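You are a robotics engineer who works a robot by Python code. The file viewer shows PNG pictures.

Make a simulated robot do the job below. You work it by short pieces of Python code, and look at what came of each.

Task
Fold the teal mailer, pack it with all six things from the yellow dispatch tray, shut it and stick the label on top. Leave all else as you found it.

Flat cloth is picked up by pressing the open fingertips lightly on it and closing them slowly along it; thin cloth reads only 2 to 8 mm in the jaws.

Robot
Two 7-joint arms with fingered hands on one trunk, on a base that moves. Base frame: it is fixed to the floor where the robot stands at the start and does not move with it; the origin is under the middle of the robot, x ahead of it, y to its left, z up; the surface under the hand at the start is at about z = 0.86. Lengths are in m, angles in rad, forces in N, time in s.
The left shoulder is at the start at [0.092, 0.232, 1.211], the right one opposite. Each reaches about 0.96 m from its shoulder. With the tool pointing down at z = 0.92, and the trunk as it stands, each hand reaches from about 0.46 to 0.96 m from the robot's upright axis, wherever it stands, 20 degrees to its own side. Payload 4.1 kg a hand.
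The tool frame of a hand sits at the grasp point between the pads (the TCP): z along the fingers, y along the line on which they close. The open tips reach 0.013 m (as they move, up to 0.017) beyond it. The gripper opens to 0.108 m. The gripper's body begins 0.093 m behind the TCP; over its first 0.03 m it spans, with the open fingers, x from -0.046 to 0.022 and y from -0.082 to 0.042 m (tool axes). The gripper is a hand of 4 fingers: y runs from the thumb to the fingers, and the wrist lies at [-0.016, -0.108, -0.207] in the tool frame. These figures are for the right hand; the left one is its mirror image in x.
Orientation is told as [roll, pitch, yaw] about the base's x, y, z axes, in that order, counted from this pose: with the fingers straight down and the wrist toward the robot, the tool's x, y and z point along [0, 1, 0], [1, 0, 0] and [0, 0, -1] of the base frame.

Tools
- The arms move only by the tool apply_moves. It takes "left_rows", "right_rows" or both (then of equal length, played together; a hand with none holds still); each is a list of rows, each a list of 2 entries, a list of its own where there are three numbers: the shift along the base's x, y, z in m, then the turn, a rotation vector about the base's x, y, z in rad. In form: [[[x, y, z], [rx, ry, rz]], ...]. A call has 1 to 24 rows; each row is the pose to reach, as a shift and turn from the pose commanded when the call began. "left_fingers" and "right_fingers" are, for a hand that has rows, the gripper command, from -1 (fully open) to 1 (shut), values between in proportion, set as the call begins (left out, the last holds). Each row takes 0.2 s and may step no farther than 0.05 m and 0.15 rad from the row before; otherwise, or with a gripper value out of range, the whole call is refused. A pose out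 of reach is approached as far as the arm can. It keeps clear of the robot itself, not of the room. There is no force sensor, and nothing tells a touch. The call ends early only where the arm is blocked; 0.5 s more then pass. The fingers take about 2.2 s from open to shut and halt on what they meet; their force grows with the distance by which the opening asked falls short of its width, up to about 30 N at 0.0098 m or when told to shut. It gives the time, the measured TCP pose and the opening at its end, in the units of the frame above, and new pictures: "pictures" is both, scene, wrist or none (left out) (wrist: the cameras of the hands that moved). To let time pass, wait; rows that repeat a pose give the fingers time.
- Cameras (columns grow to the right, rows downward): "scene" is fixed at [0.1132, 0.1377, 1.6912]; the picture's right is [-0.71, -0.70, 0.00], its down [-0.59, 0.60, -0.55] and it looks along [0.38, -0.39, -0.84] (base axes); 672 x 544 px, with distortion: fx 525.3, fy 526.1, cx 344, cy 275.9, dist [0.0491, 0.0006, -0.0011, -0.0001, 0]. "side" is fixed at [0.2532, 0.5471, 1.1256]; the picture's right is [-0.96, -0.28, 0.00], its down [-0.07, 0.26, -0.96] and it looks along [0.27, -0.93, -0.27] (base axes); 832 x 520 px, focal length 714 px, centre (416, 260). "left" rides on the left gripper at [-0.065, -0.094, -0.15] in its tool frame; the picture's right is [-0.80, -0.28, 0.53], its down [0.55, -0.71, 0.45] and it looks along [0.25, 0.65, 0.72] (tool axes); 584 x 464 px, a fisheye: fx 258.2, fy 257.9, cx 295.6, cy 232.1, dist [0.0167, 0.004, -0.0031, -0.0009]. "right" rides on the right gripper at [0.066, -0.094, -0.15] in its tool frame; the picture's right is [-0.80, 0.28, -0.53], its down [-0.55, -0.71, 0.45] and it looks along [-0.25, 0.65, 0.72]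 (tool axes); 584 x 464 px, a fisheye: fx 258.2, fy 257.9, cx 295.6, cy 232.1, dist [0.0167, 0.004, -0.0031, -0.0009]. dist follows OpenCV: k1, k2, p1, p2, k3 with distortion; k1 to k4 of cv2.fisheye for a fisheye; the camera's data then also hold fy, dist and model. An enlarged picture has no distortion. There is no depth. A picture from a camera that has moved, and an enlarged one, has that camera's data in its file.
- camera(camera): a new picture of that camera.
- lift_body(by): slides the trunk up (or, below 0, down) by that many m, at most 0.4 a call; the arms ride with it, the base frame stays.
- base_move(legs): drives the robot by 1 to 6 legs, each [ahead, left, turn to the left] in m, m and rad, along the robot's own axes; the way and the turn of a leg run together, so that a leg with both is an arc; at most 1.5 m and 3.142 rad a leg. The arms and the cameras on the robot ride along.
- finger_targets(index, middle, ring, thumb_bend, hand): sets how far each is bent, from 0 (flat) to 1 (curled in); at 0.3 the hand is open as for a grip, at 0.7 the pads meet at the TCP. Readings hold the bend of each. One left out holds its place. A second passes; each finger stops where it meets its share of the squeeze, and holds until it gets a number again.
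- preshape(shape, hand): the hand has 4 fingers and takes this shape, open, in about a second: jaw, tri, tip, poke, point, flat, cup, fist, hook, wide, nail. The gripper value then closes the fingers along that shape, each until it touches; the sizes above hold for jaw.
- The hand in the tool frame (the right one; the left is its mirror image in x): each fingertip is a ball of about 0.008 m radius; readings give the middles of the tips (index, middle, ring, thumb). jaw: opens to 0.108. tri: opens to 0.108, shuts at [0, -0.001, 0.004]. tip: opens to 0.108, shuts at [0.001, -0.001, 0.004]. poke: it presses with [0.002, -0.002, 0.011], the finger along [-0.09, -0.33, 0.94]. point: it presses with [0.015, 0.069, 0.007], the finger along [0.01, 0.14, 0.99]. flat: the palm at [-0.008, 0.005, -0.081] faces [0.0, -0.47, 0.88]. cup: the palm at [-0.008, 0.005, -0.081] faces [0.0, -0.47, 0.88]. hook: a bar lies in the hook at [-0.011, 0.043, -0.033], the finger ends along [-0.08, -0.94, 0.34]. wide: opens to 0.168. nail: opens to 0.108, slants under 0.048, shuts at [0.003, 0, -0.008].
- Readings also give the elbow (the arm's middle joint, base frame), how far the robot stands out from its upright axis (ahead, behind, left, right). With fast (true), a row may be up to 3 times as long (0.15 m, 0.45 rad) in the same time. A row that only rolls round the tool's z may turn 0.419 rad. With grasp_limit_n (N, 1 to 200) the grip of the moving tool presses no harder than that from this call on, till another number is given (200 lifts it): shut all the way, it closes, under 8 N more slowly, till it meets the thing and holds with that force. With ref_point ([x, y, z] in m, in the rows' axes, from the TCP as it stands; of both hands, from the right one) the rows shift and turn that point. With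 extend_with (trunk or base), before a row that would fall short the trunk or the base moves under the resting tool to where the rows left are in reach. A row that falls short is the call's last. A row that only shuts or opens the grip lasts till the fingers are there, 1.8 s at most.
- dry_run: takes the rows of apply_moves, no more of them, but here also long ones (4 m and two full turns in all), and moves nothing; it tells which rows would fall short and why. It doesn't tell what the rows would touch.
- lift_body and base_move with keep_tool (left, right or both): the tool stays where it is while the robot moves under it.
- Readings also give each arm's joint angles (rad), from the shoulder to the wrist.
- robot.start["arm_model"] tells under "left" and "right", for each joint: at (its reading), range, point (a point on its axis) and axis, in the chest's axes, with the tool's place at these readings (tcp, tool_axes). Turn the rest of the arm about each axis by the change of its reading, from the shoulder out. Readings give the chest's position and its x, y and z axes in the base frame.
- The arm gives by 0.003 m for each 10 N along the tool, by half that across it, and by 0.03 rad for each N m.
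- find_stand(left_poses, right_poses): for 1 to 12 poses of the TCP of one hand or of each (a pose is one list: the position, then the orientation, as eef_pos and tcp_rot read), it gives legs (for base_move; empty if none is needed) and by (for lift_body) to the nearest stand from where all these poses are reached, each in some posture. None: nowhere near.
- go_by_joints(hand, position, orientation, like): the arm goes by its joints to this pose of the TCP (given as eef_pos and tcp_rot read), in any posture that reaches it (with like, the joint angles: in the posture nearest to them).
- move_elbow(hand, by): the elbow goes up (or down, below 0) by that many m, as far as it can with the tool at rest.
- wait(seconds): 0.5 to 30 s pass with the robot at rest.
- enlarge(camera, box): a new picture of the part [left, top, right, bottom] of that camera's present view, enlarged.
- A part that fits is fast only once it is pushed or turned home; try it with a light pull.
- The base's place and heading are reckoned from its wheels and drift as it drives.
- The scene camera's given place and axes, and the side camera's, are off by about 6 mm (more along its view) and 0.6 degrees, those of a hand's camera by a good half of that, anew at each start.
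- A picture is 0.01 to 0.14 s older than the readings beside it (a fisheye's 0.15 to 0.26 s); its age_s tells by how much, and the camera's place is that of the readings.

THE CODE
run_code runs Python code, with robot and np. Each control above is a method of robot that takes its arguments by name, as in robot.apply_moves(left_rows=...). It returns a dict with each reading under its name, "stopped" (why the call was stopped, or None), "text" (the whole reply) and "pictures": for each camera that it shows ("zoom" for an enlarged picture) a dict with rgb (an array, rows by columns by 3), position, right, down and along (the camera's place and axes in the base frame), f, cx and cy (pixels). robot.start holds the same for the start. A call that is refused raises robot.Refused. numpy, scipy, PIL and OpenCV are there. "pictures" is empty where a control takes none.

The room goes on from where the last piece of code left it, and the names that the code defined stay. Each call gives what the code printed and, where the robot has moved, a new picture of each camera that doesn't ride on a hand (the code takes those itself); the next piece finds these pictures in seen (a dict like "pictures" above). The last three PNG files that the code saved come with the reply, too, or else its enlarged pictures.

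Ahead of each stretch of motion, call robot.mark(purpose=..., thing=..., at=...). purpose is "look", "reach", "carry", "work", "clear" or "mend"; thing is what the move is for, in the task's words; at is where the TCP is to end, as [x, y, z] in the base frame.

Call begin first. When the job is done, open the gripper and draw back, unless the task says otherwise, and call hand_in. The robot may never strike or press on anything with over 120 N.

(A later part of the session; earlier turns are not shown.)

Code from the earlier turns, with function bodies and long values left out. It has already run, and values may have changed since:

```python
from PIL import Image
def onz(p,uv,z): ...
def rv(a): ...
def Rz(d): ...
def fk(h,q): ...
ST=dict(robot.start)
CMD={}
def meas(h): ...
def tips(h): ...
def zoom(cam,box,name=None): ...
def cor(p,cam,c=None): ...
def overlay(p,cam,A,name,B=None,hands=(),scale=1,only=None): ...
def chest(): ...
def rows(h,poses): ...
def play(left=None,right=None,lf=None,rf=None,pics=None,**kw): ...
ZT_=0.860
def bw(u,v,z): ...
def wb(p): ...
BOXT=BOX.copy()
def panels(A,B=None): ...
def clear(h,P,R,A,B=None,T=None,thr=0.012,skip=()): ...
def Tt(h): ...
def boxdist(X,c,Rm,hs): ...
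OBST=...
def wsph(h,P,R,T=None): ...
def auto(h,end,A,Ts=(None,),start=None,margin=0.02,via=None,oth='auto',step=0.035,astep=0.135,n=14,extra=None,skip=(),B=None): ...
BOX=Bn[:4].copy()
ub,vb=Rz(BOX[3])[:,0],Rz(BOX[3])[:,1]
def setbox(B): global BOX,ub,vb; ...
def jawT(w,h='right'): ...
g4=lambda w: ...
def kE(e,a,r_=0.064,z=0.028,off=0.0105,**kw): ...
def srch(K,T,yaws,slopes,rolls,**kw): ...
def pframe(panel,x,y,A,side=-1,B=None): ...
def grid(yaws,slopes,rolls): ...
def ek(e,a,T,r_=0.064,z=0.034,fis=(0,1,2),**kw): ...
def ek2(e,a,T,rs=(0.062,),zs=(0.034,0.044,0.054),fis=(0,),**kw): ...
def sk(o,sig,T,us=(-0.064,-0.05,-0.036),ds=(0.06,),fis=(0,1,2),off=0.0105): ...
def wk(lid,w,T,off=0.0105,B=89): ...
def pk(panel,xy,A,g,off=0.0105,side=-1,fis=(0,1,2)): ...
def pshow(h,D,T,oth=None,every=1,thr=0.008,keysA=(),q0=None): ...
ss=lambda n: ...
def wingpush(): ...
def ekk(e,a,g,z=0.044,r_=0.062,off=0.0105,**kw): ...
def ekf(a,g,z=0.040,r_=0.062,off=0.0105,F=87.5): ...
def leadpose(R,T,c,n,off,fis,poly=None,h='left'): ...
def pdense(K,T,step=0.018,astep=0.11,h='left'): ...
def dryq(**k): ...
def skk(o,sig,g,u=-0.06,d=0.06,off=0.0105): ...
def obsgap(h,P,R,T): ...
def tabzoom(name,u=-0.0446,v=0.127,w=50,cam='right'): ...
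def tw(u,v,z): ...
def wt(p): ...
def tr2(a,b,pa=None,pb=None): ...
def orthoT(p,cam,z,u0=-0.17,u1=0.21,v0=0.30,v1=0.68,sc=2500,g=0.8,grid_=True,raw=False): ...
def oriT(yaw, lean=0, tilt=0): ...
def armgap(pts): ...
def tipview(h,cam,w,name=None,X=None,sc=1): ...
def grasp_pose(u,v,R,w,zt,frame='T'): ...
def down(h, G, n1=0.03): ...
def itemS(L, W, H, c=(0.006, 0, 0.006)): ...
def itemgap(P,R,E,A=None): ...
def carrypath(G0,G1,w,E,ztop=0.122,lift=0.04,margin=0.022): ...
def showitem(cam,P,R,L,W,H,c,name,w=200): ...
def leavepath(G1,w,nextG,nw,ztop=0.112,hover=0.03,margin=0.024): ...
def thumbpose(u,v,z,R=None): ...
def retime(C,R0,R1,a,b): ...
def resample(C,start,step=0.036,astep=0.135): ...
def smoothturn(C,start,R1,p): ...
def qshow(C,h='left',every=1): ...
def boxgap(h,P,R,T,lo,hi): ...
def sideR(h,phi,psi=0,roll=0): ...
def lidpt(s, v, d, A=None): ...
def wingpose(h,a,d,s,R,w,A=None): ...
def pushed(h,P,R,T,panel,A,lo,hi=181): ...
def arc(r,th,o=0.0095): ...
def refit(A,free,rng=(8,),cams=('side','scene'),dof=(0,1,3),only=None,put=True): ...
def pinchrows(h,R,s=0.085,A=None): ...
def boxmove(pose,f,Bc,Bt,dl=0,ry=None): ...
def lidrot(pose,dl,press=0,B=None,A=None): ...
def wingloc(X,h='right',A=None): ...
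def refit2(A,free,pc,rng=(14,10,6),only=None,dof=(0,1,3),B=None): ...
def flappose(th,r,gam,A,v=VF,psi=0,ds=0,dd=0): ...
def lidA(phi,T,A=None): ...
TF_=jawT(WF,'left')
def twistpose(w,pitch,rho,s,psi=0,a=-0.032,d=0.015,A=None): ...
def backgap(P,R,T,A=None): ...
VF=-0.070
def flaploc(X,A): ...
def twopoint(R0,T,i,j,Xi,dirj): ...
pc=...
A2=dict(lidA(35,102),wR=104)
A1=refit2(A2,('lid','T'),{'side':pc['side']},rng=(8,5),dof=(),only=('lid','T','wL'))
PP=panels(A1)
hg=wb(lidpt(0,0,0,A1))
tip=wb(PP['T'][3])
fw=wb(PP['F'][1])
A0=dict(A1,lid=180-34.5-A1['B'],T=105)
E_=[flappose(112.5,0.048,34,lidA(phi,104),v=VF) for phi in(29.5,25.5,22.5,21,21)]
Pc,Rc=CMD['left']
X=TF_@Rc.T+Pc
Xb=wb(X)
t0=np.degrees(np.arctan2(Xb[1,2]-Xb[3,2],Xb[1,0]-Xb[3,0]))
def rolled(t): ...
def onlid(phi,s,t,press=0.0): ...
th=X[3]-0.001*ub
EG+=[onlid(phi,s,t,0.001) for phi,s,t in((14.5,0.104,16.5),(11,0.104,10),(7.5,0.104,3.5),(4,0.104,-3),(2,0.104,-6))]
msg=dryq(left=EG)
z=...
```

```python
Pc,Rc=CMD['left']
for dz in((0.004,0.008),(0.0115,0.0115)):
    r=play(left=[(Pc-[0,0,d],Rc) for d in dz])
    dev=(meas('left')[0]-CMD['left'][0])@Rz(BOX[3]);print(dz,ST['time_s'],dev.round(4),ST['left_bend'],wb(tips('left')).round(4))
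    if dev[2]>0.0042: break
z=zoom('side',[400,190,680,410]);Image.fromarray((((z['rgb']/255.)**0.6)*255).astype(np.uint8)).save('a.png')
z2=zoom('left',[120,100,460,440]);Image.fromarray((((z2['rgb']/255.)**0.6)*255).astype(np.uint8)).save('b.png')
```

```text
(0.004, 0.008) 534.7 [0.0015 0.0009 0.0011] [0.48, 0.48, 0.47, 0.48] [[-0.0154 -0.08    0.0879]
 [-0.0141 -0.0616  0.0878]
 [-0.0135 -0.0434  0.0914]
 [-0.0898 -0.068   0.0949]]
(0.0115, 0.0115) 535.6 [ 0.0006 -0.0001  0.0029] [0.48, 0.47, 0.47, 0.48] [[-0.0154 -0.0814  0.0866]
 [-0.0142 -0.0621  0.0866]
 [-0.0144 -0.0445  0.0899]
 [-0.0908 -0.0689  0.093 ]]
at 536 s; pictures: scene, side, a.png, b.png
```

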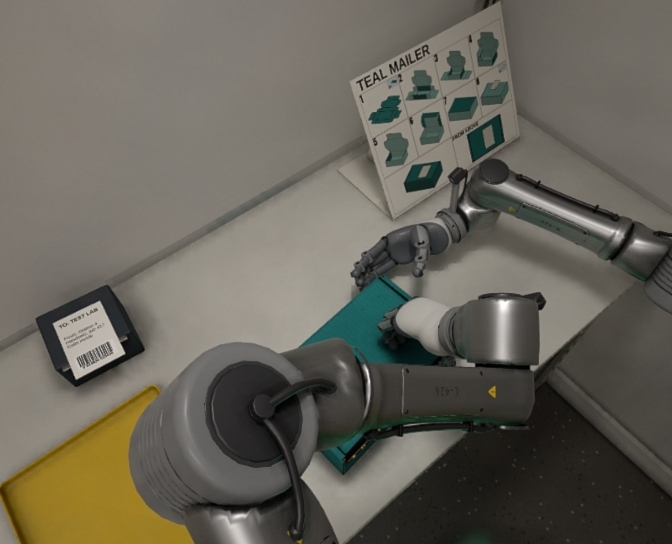

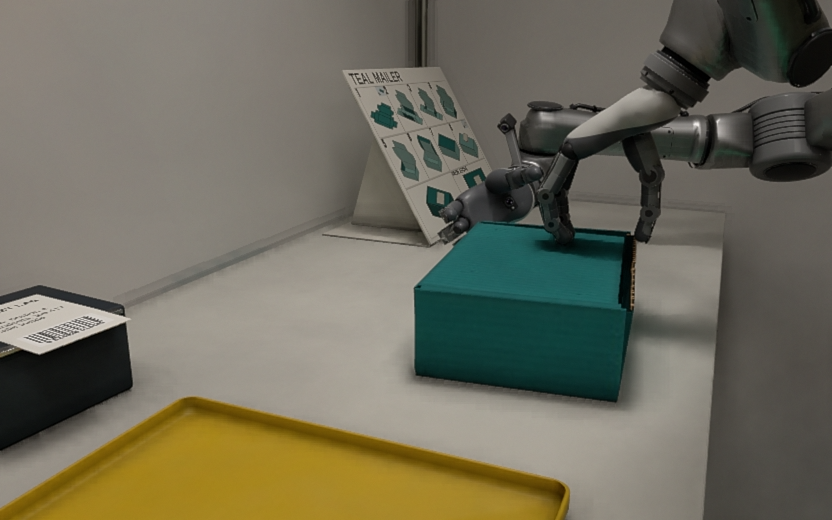

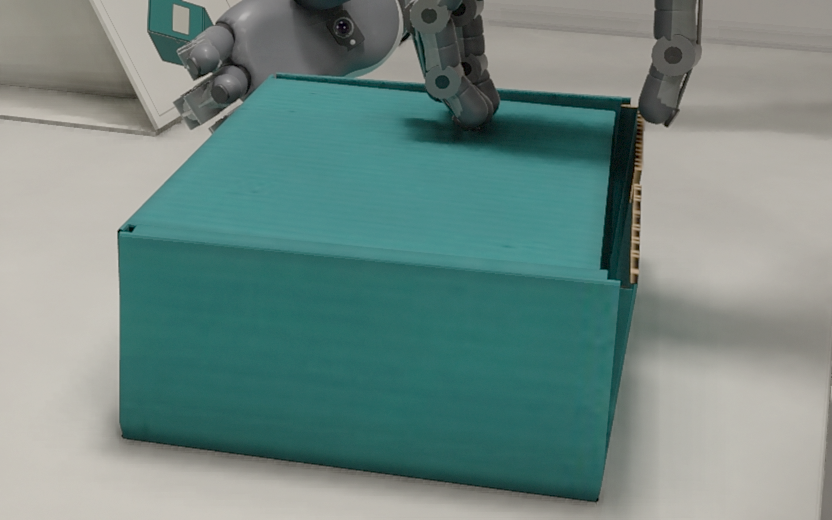

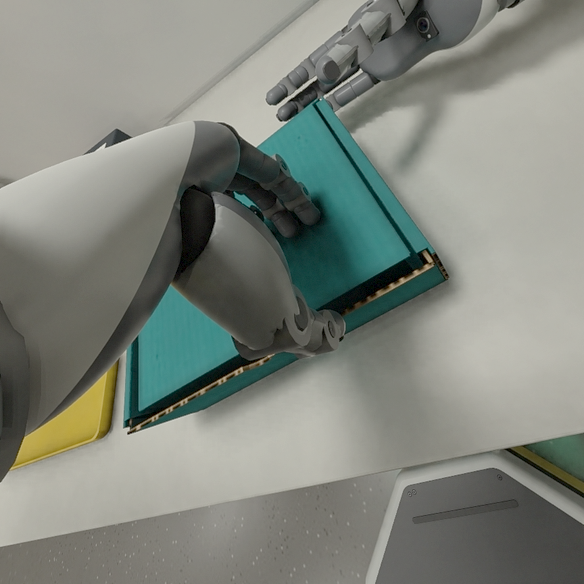

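```python
def gam(p,name,g=0.7): Image.fromarray((((p['rgb']/255.)**g)*255).astype(np.uint8)).save(name)
ZS=zoom('scene',[25,275,160,395]);ZD=zoom('side',[0,270,150,400]);ZC=zoom('scene',[440,60,530,175])
gam(ZS,'a.png');gam(ZD,'b.png',0.55);gam(ZC,'c.png')
```

```text
at 536 s; pictures: a.png, b.png, c.png
```

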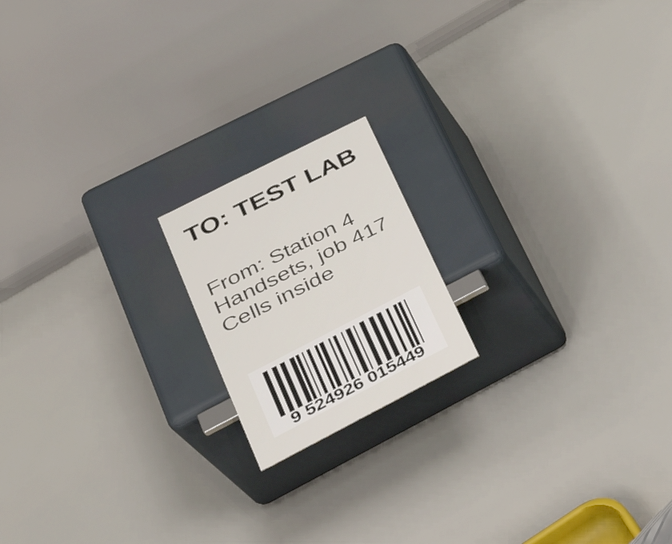

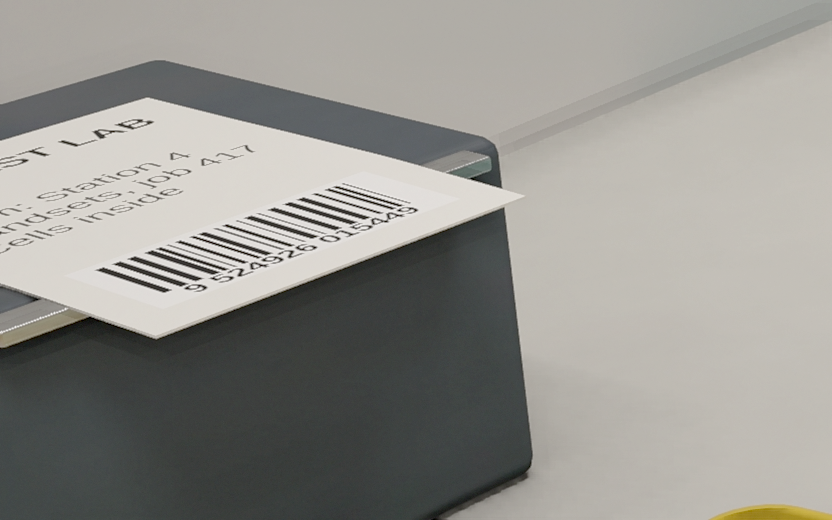

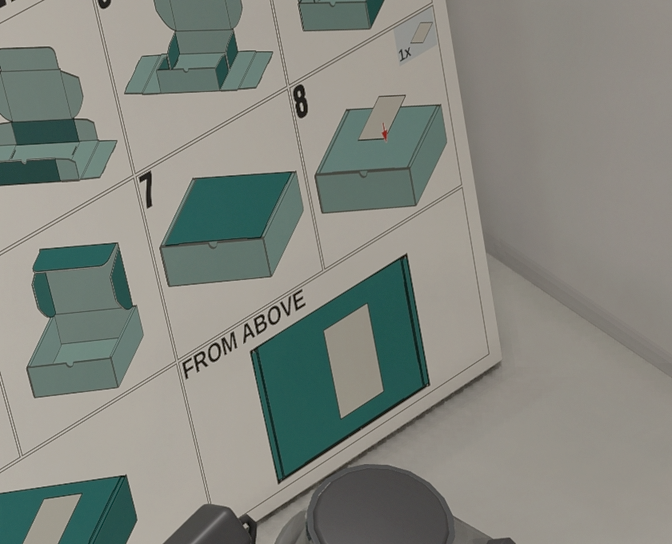

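```python
a_,b_=cor(ZS,'scene'),cor(ZD,'side');PT={}
for n,p,q in(('BR',(365,117),(149,98)),('FR',(480,356),(524,196)),('FL',(260,471),(157,338)),('barR',(484,284),(490,157)),('topBR',(398,44),(160,61)),('topFR',(501,255),(496,141)),('botFR',(566,343),(532,468))):
    X,e=tr2(p,q,a_,b_);PT[n]=X;print(n,wt(X).round(4),round(e*1000,1))
zl=np.mean([PT[k][2] for k in('BR','FR','FL')])
for n,p in(('BL',(158,217)),('BR',(365,117)),('FR',(480,356)),('FL',(260,471)),('barL',(203,431)),('topFL',(169,422)),('topBL',(83,197))):
    X=np.array(onz(a_,p,zl)).reshape(-1,3)[0];print(n,wt(X).round(4));PT['s'+n]=X
print(np.linalg.norm(PT['FL']-PT['FR']),np.linalg.norm(PT['BR']-PT['FR']))
```

```text
BR [0.3115 0.3421 0.0773] 0.0
FR [0.1994 0.3521 0.0764] 0.9
FL [0.206  0.4276 0.0764] 0.4
barR [0.2228 0.3383 0.0765] 0.8
topBR [0.3354 0.3196 0.0752] 0.9
topFR [0.2305 0.3288 0.0755] 0.1
botFR [0.2303 0.329  0.0036] 0.4
BL [0.3192 0.417  0.0767]
BR [0.3119 0.3422 0.0767]
FR [0.1988 0.3519 0.0767]
FL [0.206  0.4277 0.0767]
barL [0.2315 0.4369 0.0767]
topFL [0.2417 0.4445 0.0767]
topBL [0.3436 0.4347 0.0767]
0.07579883178574527 0.11252337995314421
at 536 s; pictures: none, as the robot has not moved
```

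```python
Pc,Rc=CMD['left']
Ls=[(Pc+np.array([0,0,dz])+vb*dv,Rc) for dz,dv in((0.004,0),(0.012,0.001),(0.026,0.006),(0.042,0.02),(0.052,0.045))]
robot.mark(purpose='clear',thing='mailer lid',at=list(Ls[-1][0]))
r=play(left=Ls,lf=g4(0.032))
z=zoom('side',[400,190,680,410]);gam(z,'a.png',0.6);gam(zoom('left',[120,100,460,440]),'b.png',0.6);print(ST['time_s'])
```

```text
537.2
at 537 s; pictures: scene, side, a.png, b.png
```

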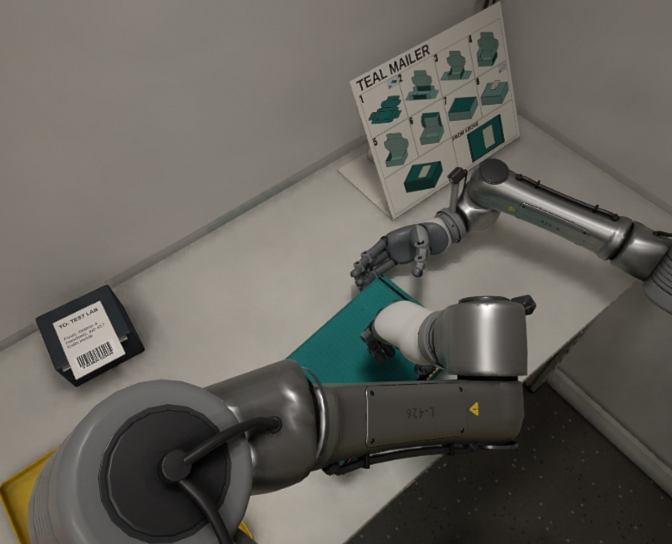

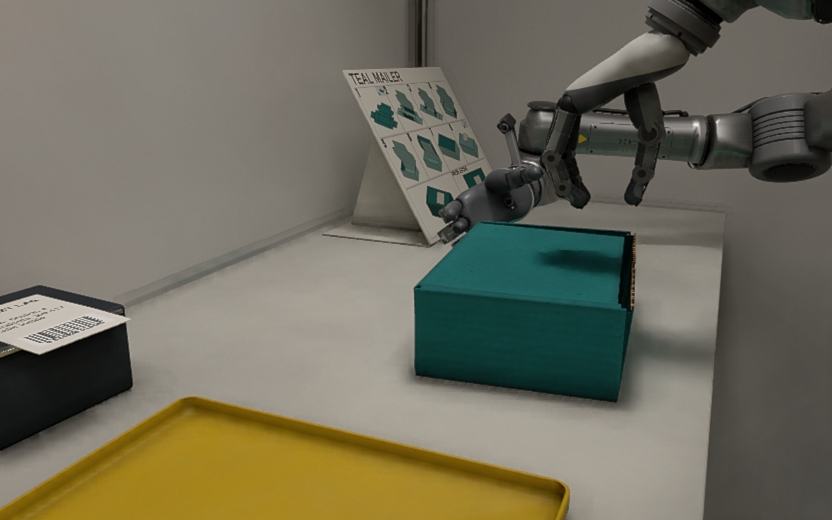

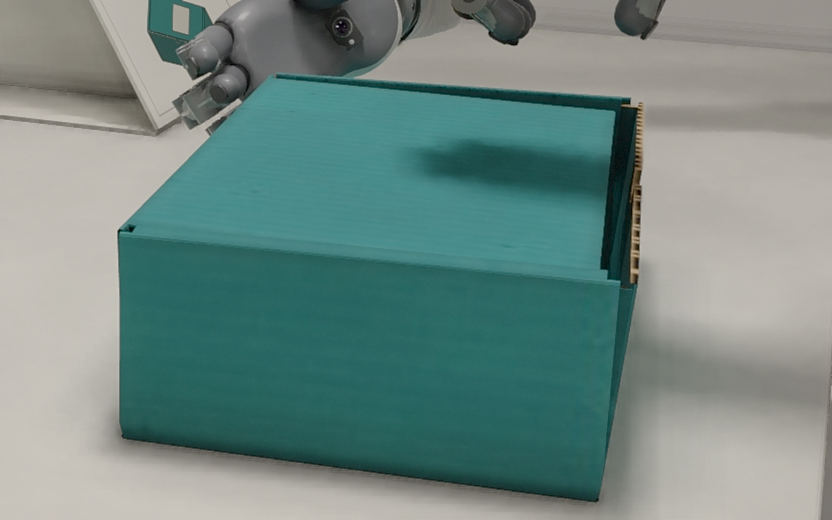

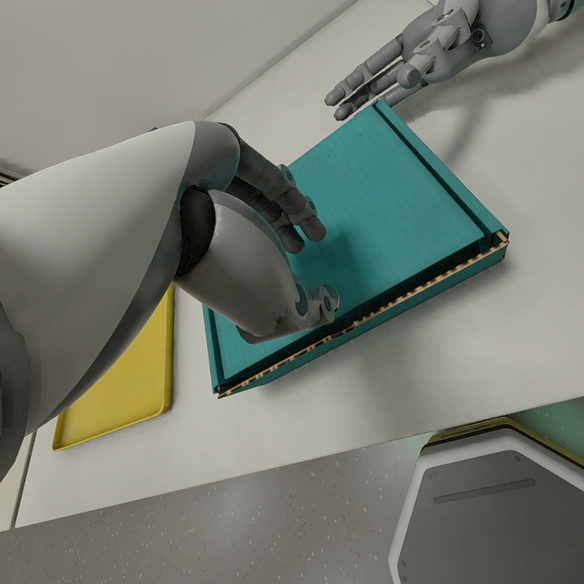

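```python
A0=dict(A0,lid=180+1.9-A0['B'],T=84,wR=104,wL=103)
LF=tw(0.2026,0.3899,0);LF[2]=ZT_+0.0763;LY=-5.2;la=Rz(BOXT[3]+LY)[:,0];lv=Rz(BOXT[3]+LY)[:,1]
WL=0.032;TL_=jawT(WL,'left')
def labpose(x,z,beta=45,y=0.0,F=None,yaw=None):
    F=LF if F is None else F;yaw=LY if yaw is None else yaw;R=oriT(yaw,0,-(90-beta));M=Rz(BOXT[3]+yaw)
    return F+M@np.array([x,y,z])-R@np.array([0,0,0.004]),R
GL=labpose(0.0175,0);preL=labpose(-0.035,0.006)
print('open tips',(((TL_@GL[1].T+GL[0])-LF)@Rz(BOXT[3]+LY)).round(4))
L1=auto('left',preL,A0,Ts=(TL_,),via=[[0,0.02,0.02],[-0.05,0.0,0.04]],margin=0.03,step=0.04)
L2=[labpose(-0.012,0.001),labpose(0.006,0),GL]
print(len(L1),dryq(left=L1+L2));qshow(L1+L2,every=3)
for P,R in (L1+L2)[-6:]:
    S=wsph('left',P,R,TL_);print([(o[3],round(float((boxdist(S[:,:3],*o[:3])-S[:,3]).min()),3)) for o in OBST if o[3] in('tray','table')],end=' ')
PLF=bw(0.0065-0.0565,0,0);PLF[2]=ZT_+0.081
for b in(45,52):
    PP_=labpose(0.0175,0.02,b,F=PLF,yaw=BOX[3]-BOXT[3]);print('\n',b,robot.dry_run(left_rows=rows('left',[PP_]))['text'][:150]);qshow([PP_])
```

```text
open tips [[ 0.0346 -0.009   0.0164]
 [ 0.0348  0.01    0.0166]
 [ 0.032   0.028   0.0194]
 [-0.0003  0.0014 -0.0167]]
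auto: worst shortfall mm 0.0 min gap 26.3 [ 0.    0.    0.02  0.    0.   -0.    0.    0.    0.02  0.    0.   -0.  ]
12 every row is in reach
0 [-0.072  0.065  0.143] 5.0 [ 1.79  0.56 -1.63  2.2   1.06 -1.48  2.16] 0.0 [-0.15  0.4   0.45]
3 [-0.007  0.156  0.138] 2.0 [ 1.49  0.76 -1.55  2.25  0.61 -1.56  1.93] 0.0 [-0.17  0.51  0.36]
6 [0.058 0.246 0.124] -0.0 [ 0.98  0.84 -1.16  2.15  0.16 -1.43  1.48] 0.0 [-0.24  0.58  0.21]
9 [0.122 0.335 0.103] -3.0 [ 0.59  0.75 -0.74  1.93 -0.12 -0.98  1.15] 0.0 [-0.32  0.59  0.11]
12 [0.188 0.391 0.08 ] -5.0 [ 0.51  0.61 -0.52  1.61 -0.24 -0.57  1.01] 0.0 [-0.33  0.55  0.06]
14 [0.217 0.389 0.079] -5.0 [ 0.56  0.56 -0.5   1.5  -0.21 -0.52  0.96] 0.0 [-0.31  0.53  0.07]
[('table', 0.078), ('tray', 0.052)] [('table', 0.068), ('tray', 0.042)] [('table', 0.058), ('tray', 0.032)] [('table', 0.053), ('tray', 0.029)] [('table', 0.052), ('tray', 0.029)] [('table', 0.052), ('tray', 0.032)] 
 45 every row is in reach
left fingertips at the last pose, as now bent (base frame): [[0.303, -0.134, 0.978], [0.304, -0.116, 0.978], [0.301, -0.098, 0.9
0 [-0.079  0.064  0.104] 6.0 [ 0.37 -0.04 -1.08  1.95 -1.03 -1.52  1.01] 0.0 [-0.39  0.31 -0.03]

 52 every row is in reach
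left fingertips at the last pose, as now bent (base frame): [[0.305, -0.134, 0.976], [0.306, -0.116, 0.976], [0.304, -0.098, 0.9
0 [-0.079  0.064  0.104] 6.0 [ 1.29  0.29 -1.72  2.17 -0.01 -2.01  2.02] 0.089 [-0.15  0.36  0.23]
at 537 s; pictures: scene, side
```

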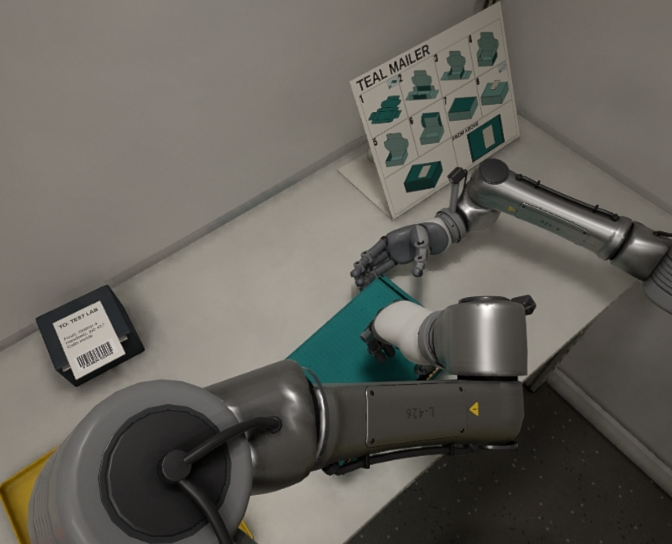

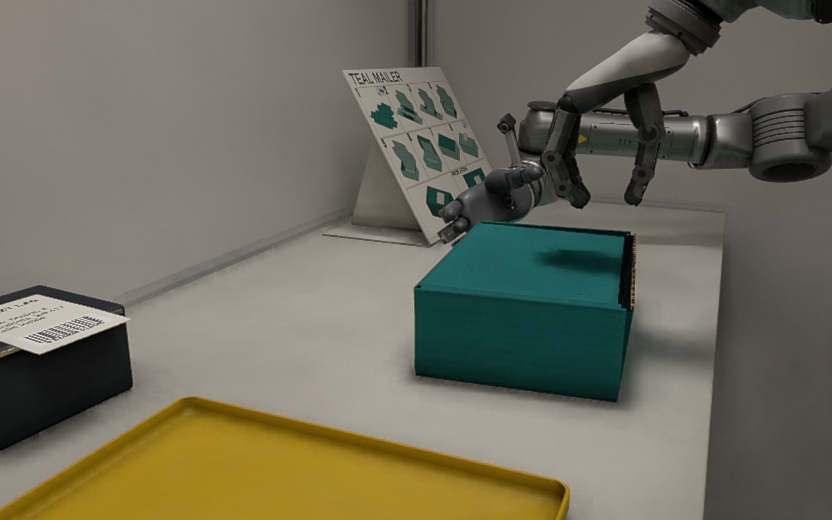

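```python
BETA=49
GL=labpose(0.018,0,BETA);preL=labpose(-0.045,0.035,BETA)
L1=auto('left',preL,A0,Ts=(TL_,),via=[[0,0.02,0.02],[-0.03,0.0,0.03]],margin=0.03,step=0.04)
msg=dryq(left=L1);print(msg)
def armlow(h):
    c,A=chest();p,R,pts,ax=fk(h,np.array(ST[h+'_joint angles']));pts=pts@A.T+c;ax=ax@A.T
    return 'elbow',wt(pts[3]).round(3),'j5',wt(pts[4]).round(3),'j6',wt(pts[5]).round(3),'j7',wt(pts[6]).round(3),'ax6',ax[5].round(2),np.round(ST[h+'_joint angles'],2)
if 'every row' in msg:
    robot.mark(purpose='reach',thing='label',at=list(GL[0]))
    r=play(left=L1);print(armlow('left'),ST['left_opening'])
    gam(zoom('left',[120,100,460,440]),'a.png',0.7)
```

```text
auto: worst shortfall mm 0.0 min gap 30.0 [ 0.  0.  0.  0.  0. -0.  0.  0.  0.  0.  0.  0.]
every row is in reach
('elbow', array([-0.259,  0.636,  0.381]), 'j5', array([-0.182,  0.601,  0.31 ]), 'j6', array([-0.062,  0.431,  0.203]), 'j7', array([-0.009,  0.426,  0.191]), 'ax6', array([ 0.03,  0.75, -0.66]), array([ 1.45,  1.16, -2.  ,  1.77, -0.46, -0.82,  2.4 ])) 0.0332
at 541 s; pictures: scene, side, a.png
```

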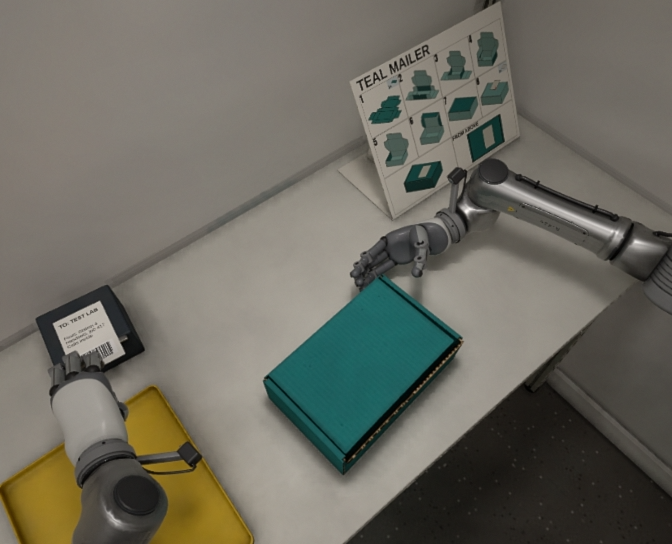

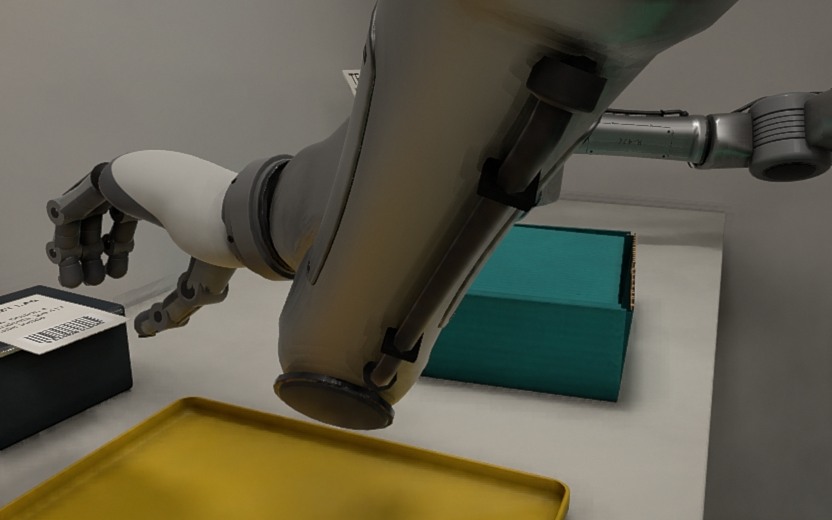

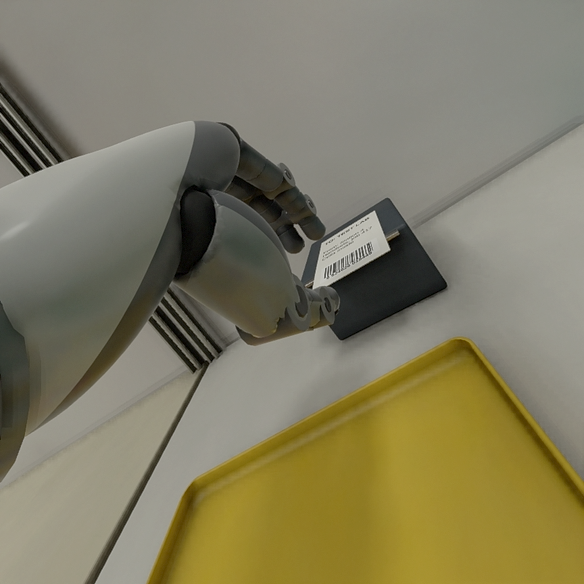

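```python
ZB=zoom('scene',[250,265,480,485]);I=orthoT(ZB,'scene',0.0825,u0=-0.17,u1=0.08,v0=-0.10,v1=0.24,sc=3000,g=0.6);I.save('a.png')
L2=[labpose(-0.032,0.016,BETA),labpose(-0.018,0.003,BETA),labpose(-0.002,0,BETA),labpose(0.011,0,BETA),GL,GL]
print('open tips',(((Tt('left')@GL[1].T+GL[0])-LF)@Rz(BOXT[3]+LY)).round(4))
z,I=tipview('left','side',220,'b.png')
print(dryq(left=L2))
```

```text
open tips [[ 0.0356 -0.0082  0.0156]
 [ 0.036   0.0101  0.0155]
 [ 0.0332  0.0283  0.0189]
 [-0.0019  0.002  -0.0143]]
every row is in reach
at 541 s; pictures: scene, side, a.png, b.png
```

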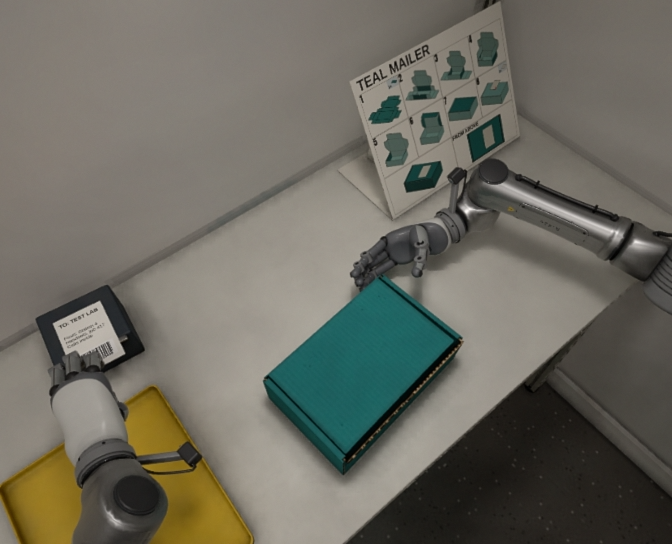

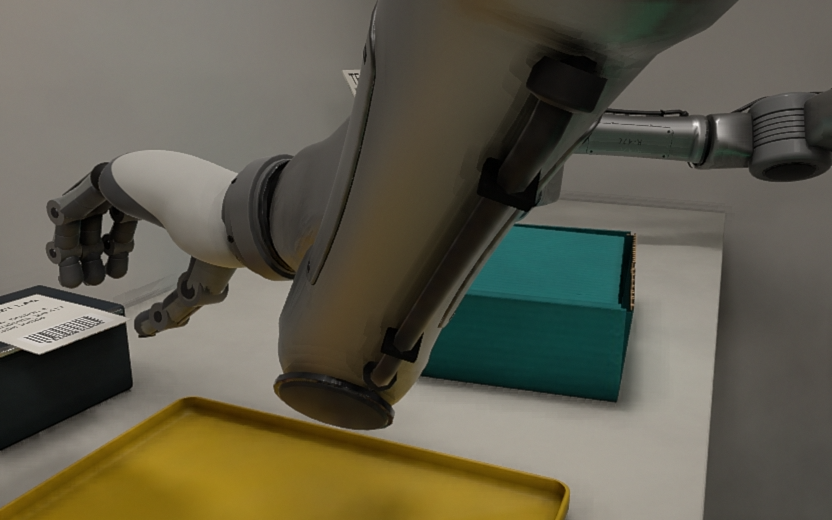

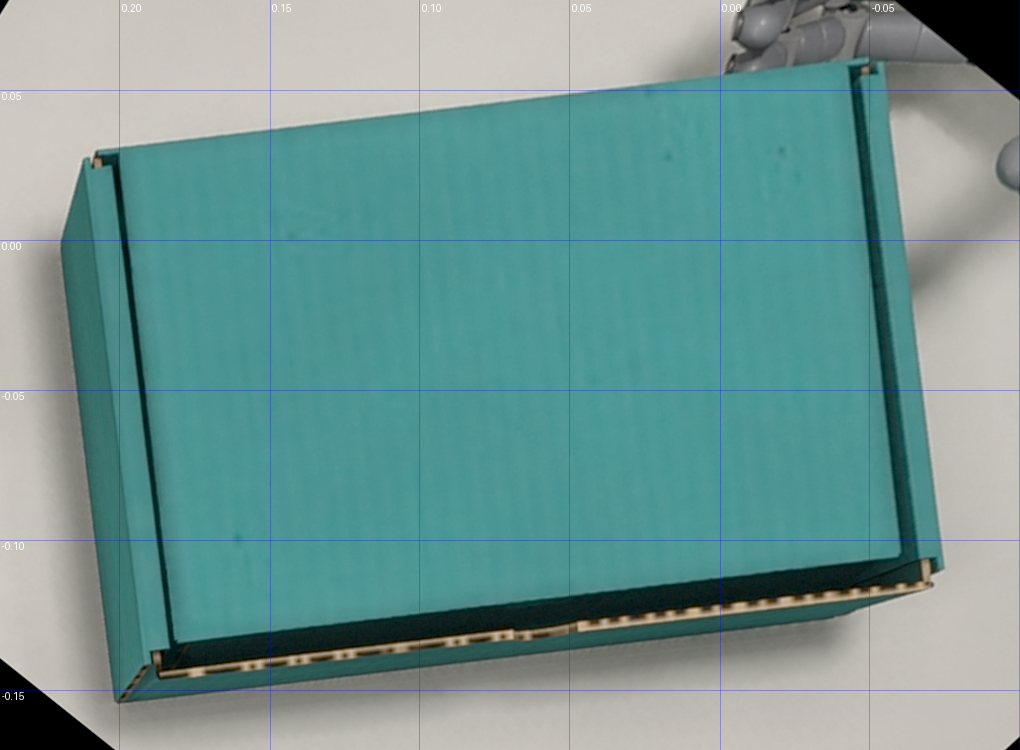

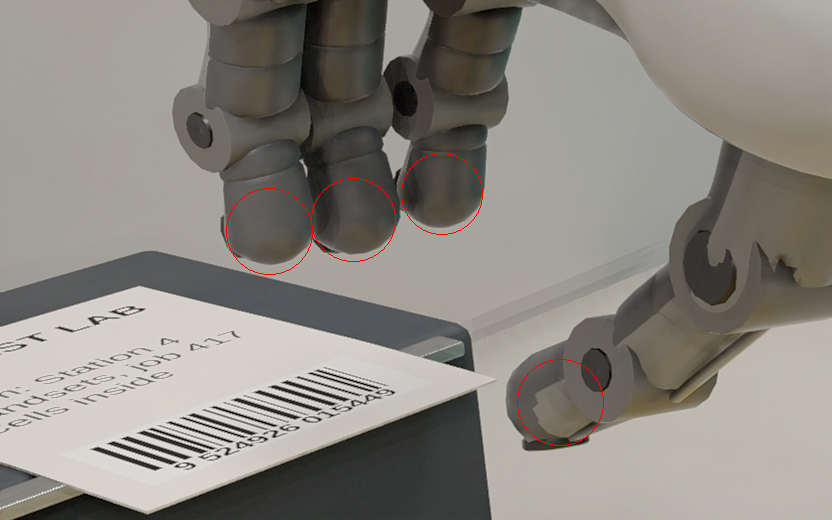

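```python
LIDC=tw(-0.037,0.069,0);LIDY=6.6
setbox(np.r_[tw(-0.0437,0.0685,0)[:2],BOX[2],BOXT[3]+LIDY])
GL=labpose(0.0185,-0.001,BETA)
L2=[labpose(-0.032,0.015,BETA),labpose(-0.018,0.001,BETA),labpose(-0.002,-0.002,BETA),labpose(0.011,-0.0015,BETA),GL,GL]
r=play(left=L2);print(armlow('left'),(meas('left')[0]-CMD['left'][0]).round(4))
print((((tips('left'))-LF)@Rz(BOXT[3]+LY)).round(4))
z=zoom('side',[0,240,200,400]);gam(z,'a.png',0.6);gam(zoom('left',[220,200,400,380]),'b.png',0.6)
```

```text
('elbow', array([-0.222,  0.602,  0.345]), 'j5', array([-0.137,  0.578,  0.278]), 'j6', array([0.   , 0.426, 0.167]), 'j7', array([0.054, 0.421, 0.156]), 'ax6', array([ 0.06,  0.81, -0.59]), array([ 1.38,  1.  , -1.96,  1.48, -0.51, -0.71,  2.5 ])) [ 0.0008 -0.0008  0.0011]
[[ 0.0372 -0.0087  0.0156]
 [ 0.0375  0.0096  0.0155]
 [ 0.0347  0.0278  0.0189]
 [-0.0005  0.0014 -0.0141]]
at 543 s; pictures: scene, side, a.png, b.png
```

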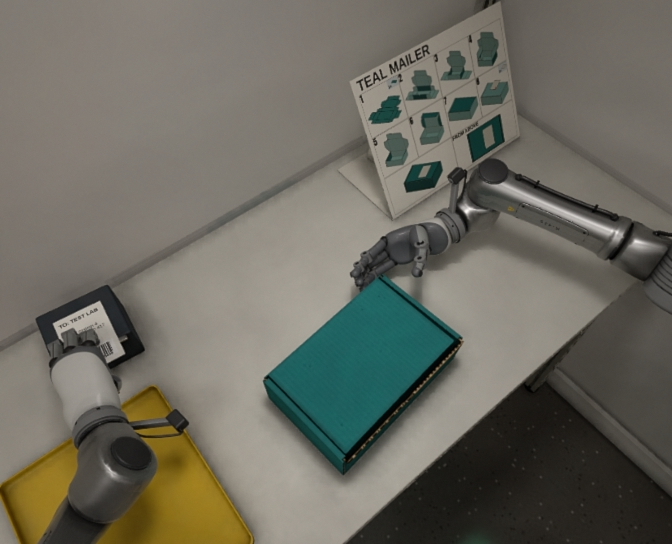

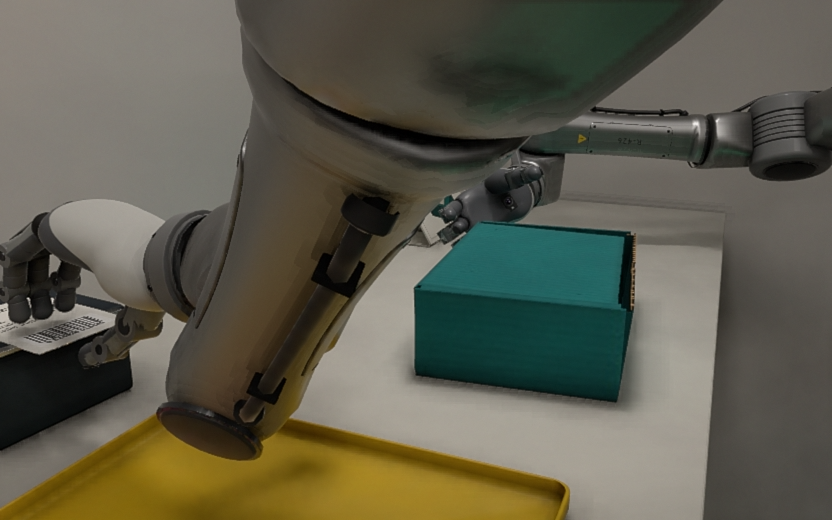

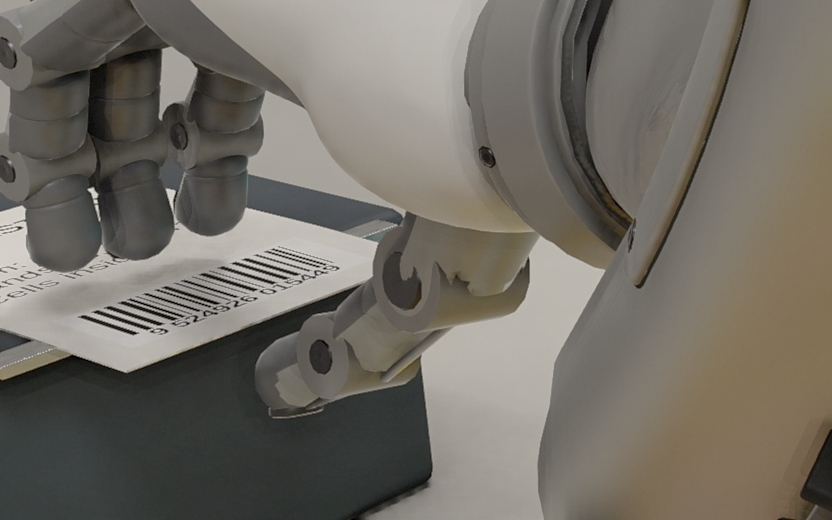

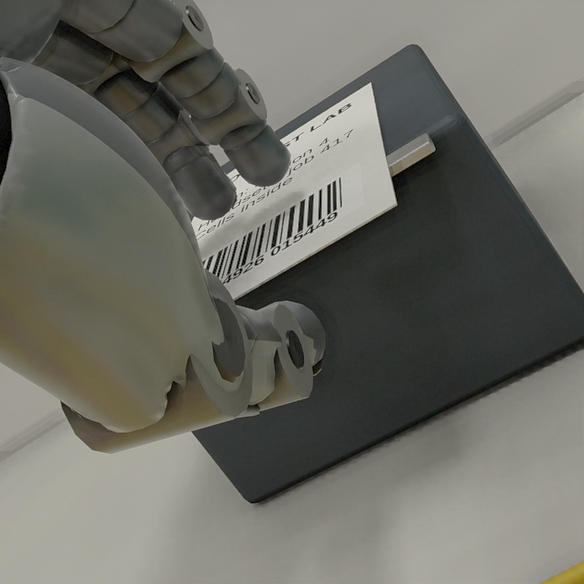

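```python
GL=labpose(0.0212,-0.001,BETA)
r=play(left=[GL]*6,lf=1,grasp_limit_n=8)
print(ST['left_opening'],ST['left_bend'],(meas('left')[0]-CMD['left'][0]).round(4));print((((tips('left'))-LF)@Rz(BOXT[3]+LY)).round(4))
z=zoom('side',[0,240,200,400]);gam(z,'a.png',0.6);gam(zoom('left',[220,200,400,380]),'b.png',0.6)
```

```text
0.0123 [0.69, 0.67, 0.7, 0.65] [-0.0007 -0.0005  0.0018]
[[ 0.028  -0.0085  0.0081]
 [ 0.0297  0.0093  0.0083]
 [ 0.025   0.0274  0.0089]
 [ 0.0099 -0.0008 -0.0067]]
at 544 s; pictures: scene, side, a.png, b.png
```

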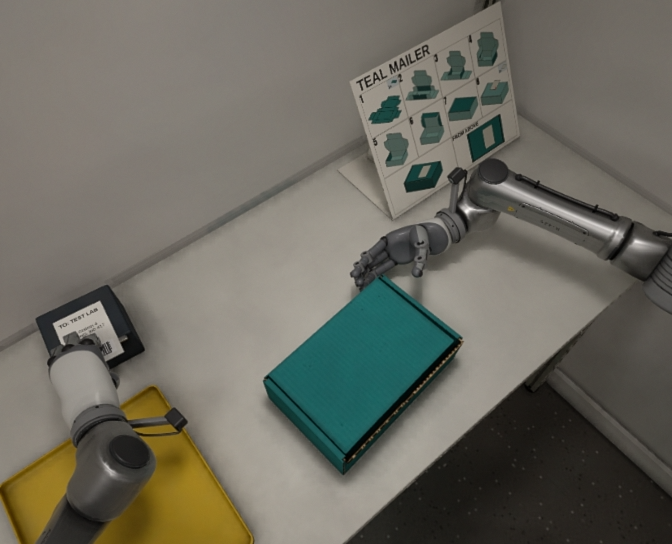

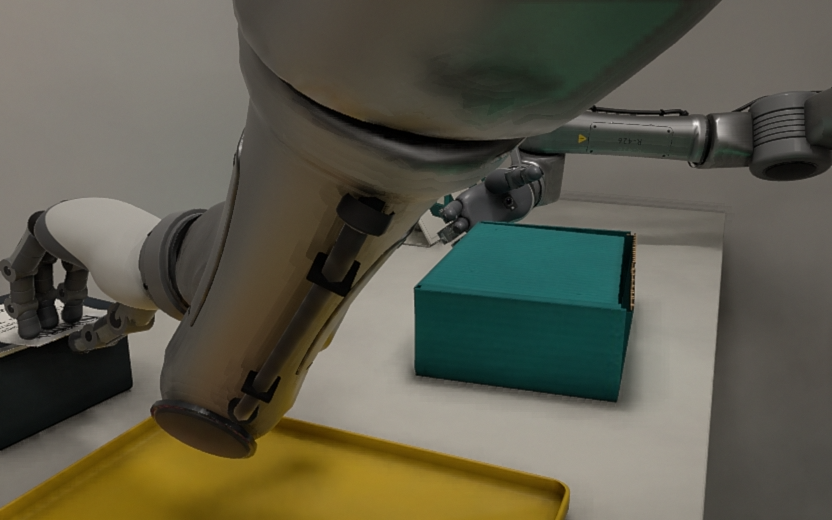

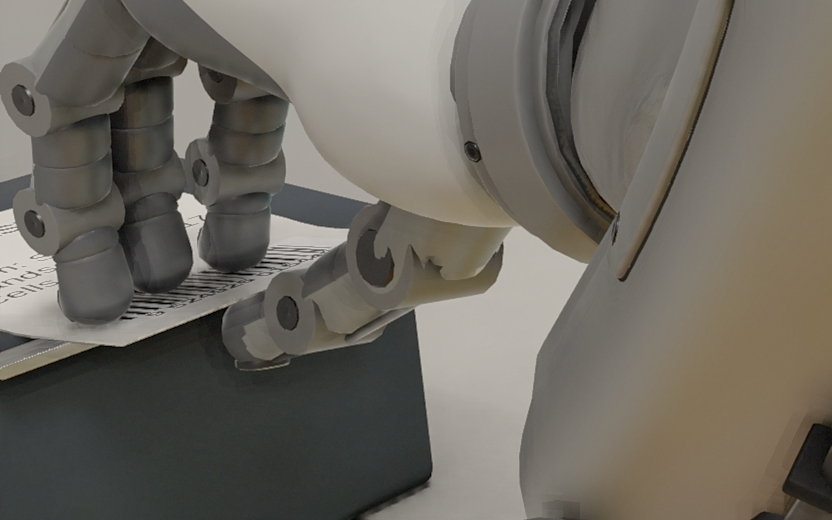

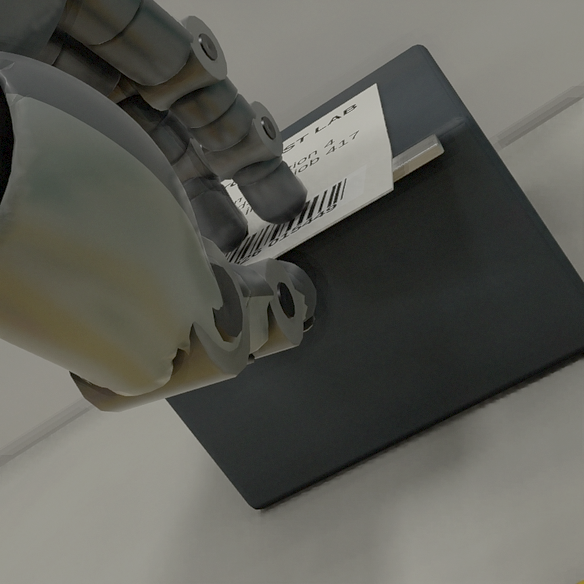

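```python
GL2=labpose(0.0195,0.003,BETA)
r=play(left=[labpose(0.0205,0.001,BETA)]+[GL2]*4)
print(ST['left_opening'],ST['left_bend'],(meas('left')[0]-CMD['left'][0]).round(4));print((((tips('left'))-LF)@Rz(BOXT[3]+LY)).round(4))
z=zoom('side',[0,240,200,400]);gam(z,'a.png',0.6);gam(zoom('left',[240,210,380,350]),'b.png',0.6);gam(zoom('scene',[25,275,160,395]),'c.png')
```

```text
0.006 [0.7, 0.69, 0.7, 0.67] [0.0003 0.001  0.0025]
[[ 0.0259 -0.0075  0.0098]
 [ 0.0265  0.011   0.0115]
 [ 0.0222  0.0286  0.0129]
 [ 0.0113  0.0003  0.0012]]
at 546 s; pictures: scene, side, a.png, b.png, c.png
```

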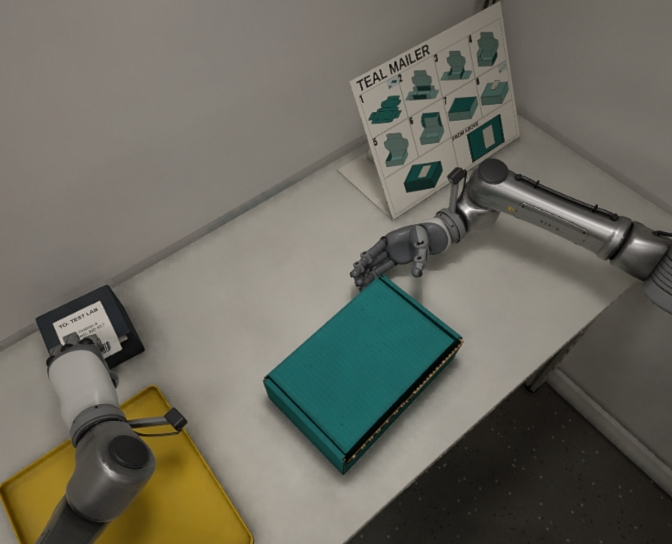

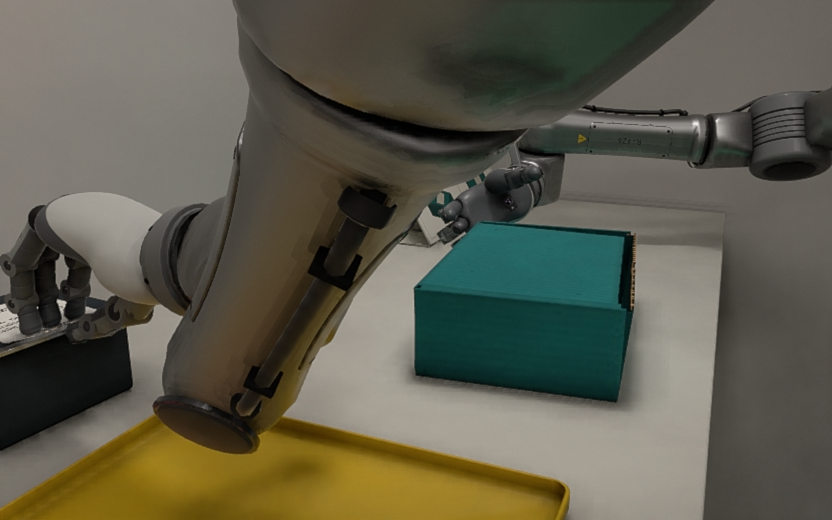

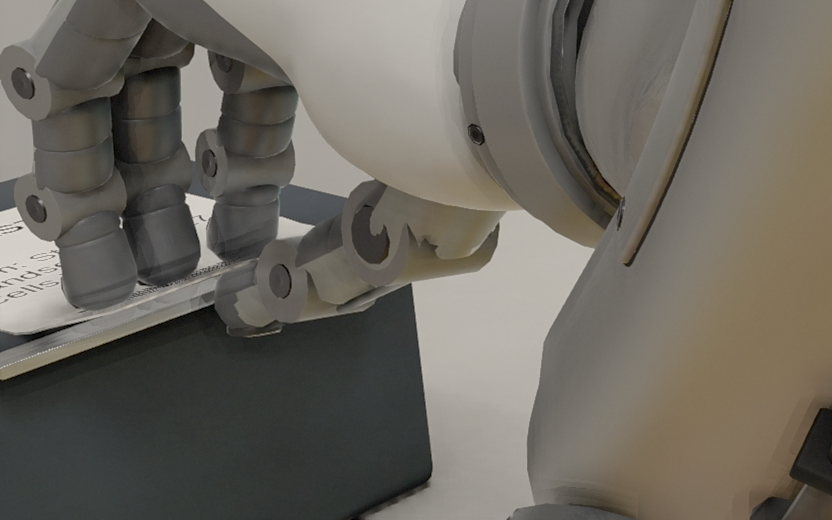

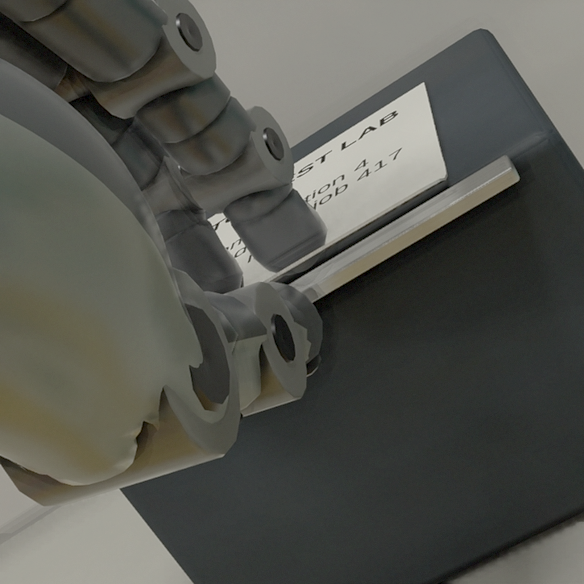

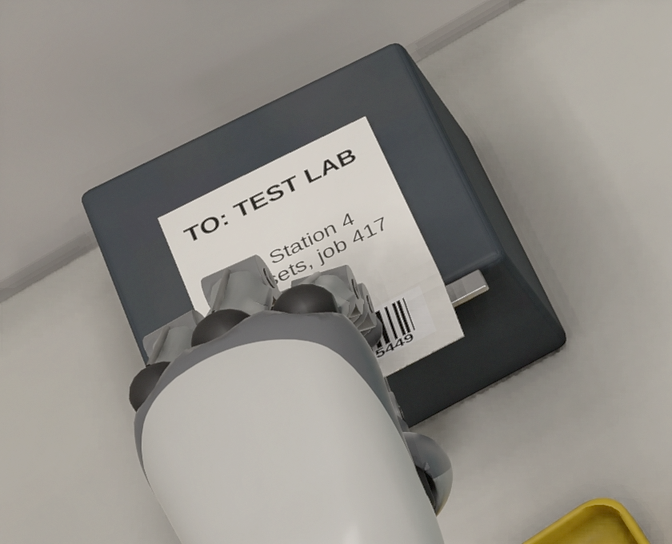

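```python
robot.mark(purpose='carry',thing='label',at=list(bw(-0.033,0,0.10)))
Ls=[labpose(0.0195+0.40*dz,0.003+dz,BETA) for dz in (0.004,0.011,0.020,0.030,0.040,0.040)]
r=play(left=Ls)
print(ST['left_opening'],ST['left_bend'],(meas('left')[0]-CMD['left'][0]).round(4));print((((tips('left'))-LF)@Rz(BOXT[3]+LY)).round(4))
z=zoom('side',[0,200,200,400]);gam(z,'a.png',0.6);gam(zoom('left',[220,200,400,380]),'b.png',0.6);gam(zoom('scene',[25,275,160,395]),'c.png')
```

```text
0.0044 [0.71, 0.71, 0.71, 0.68] [-0.0006 -0.0017  0.0007]
[[ 0.0383 -0.0096  0.0461]
 [ 0.0404  0.0091  0.0498]
 [ 0.0363  0.0267  0.0514]
 [ 0.0278 -0.0028  0.0403]]
at 548 s; pictures: scene, side, a.png, b.png, c.png
```

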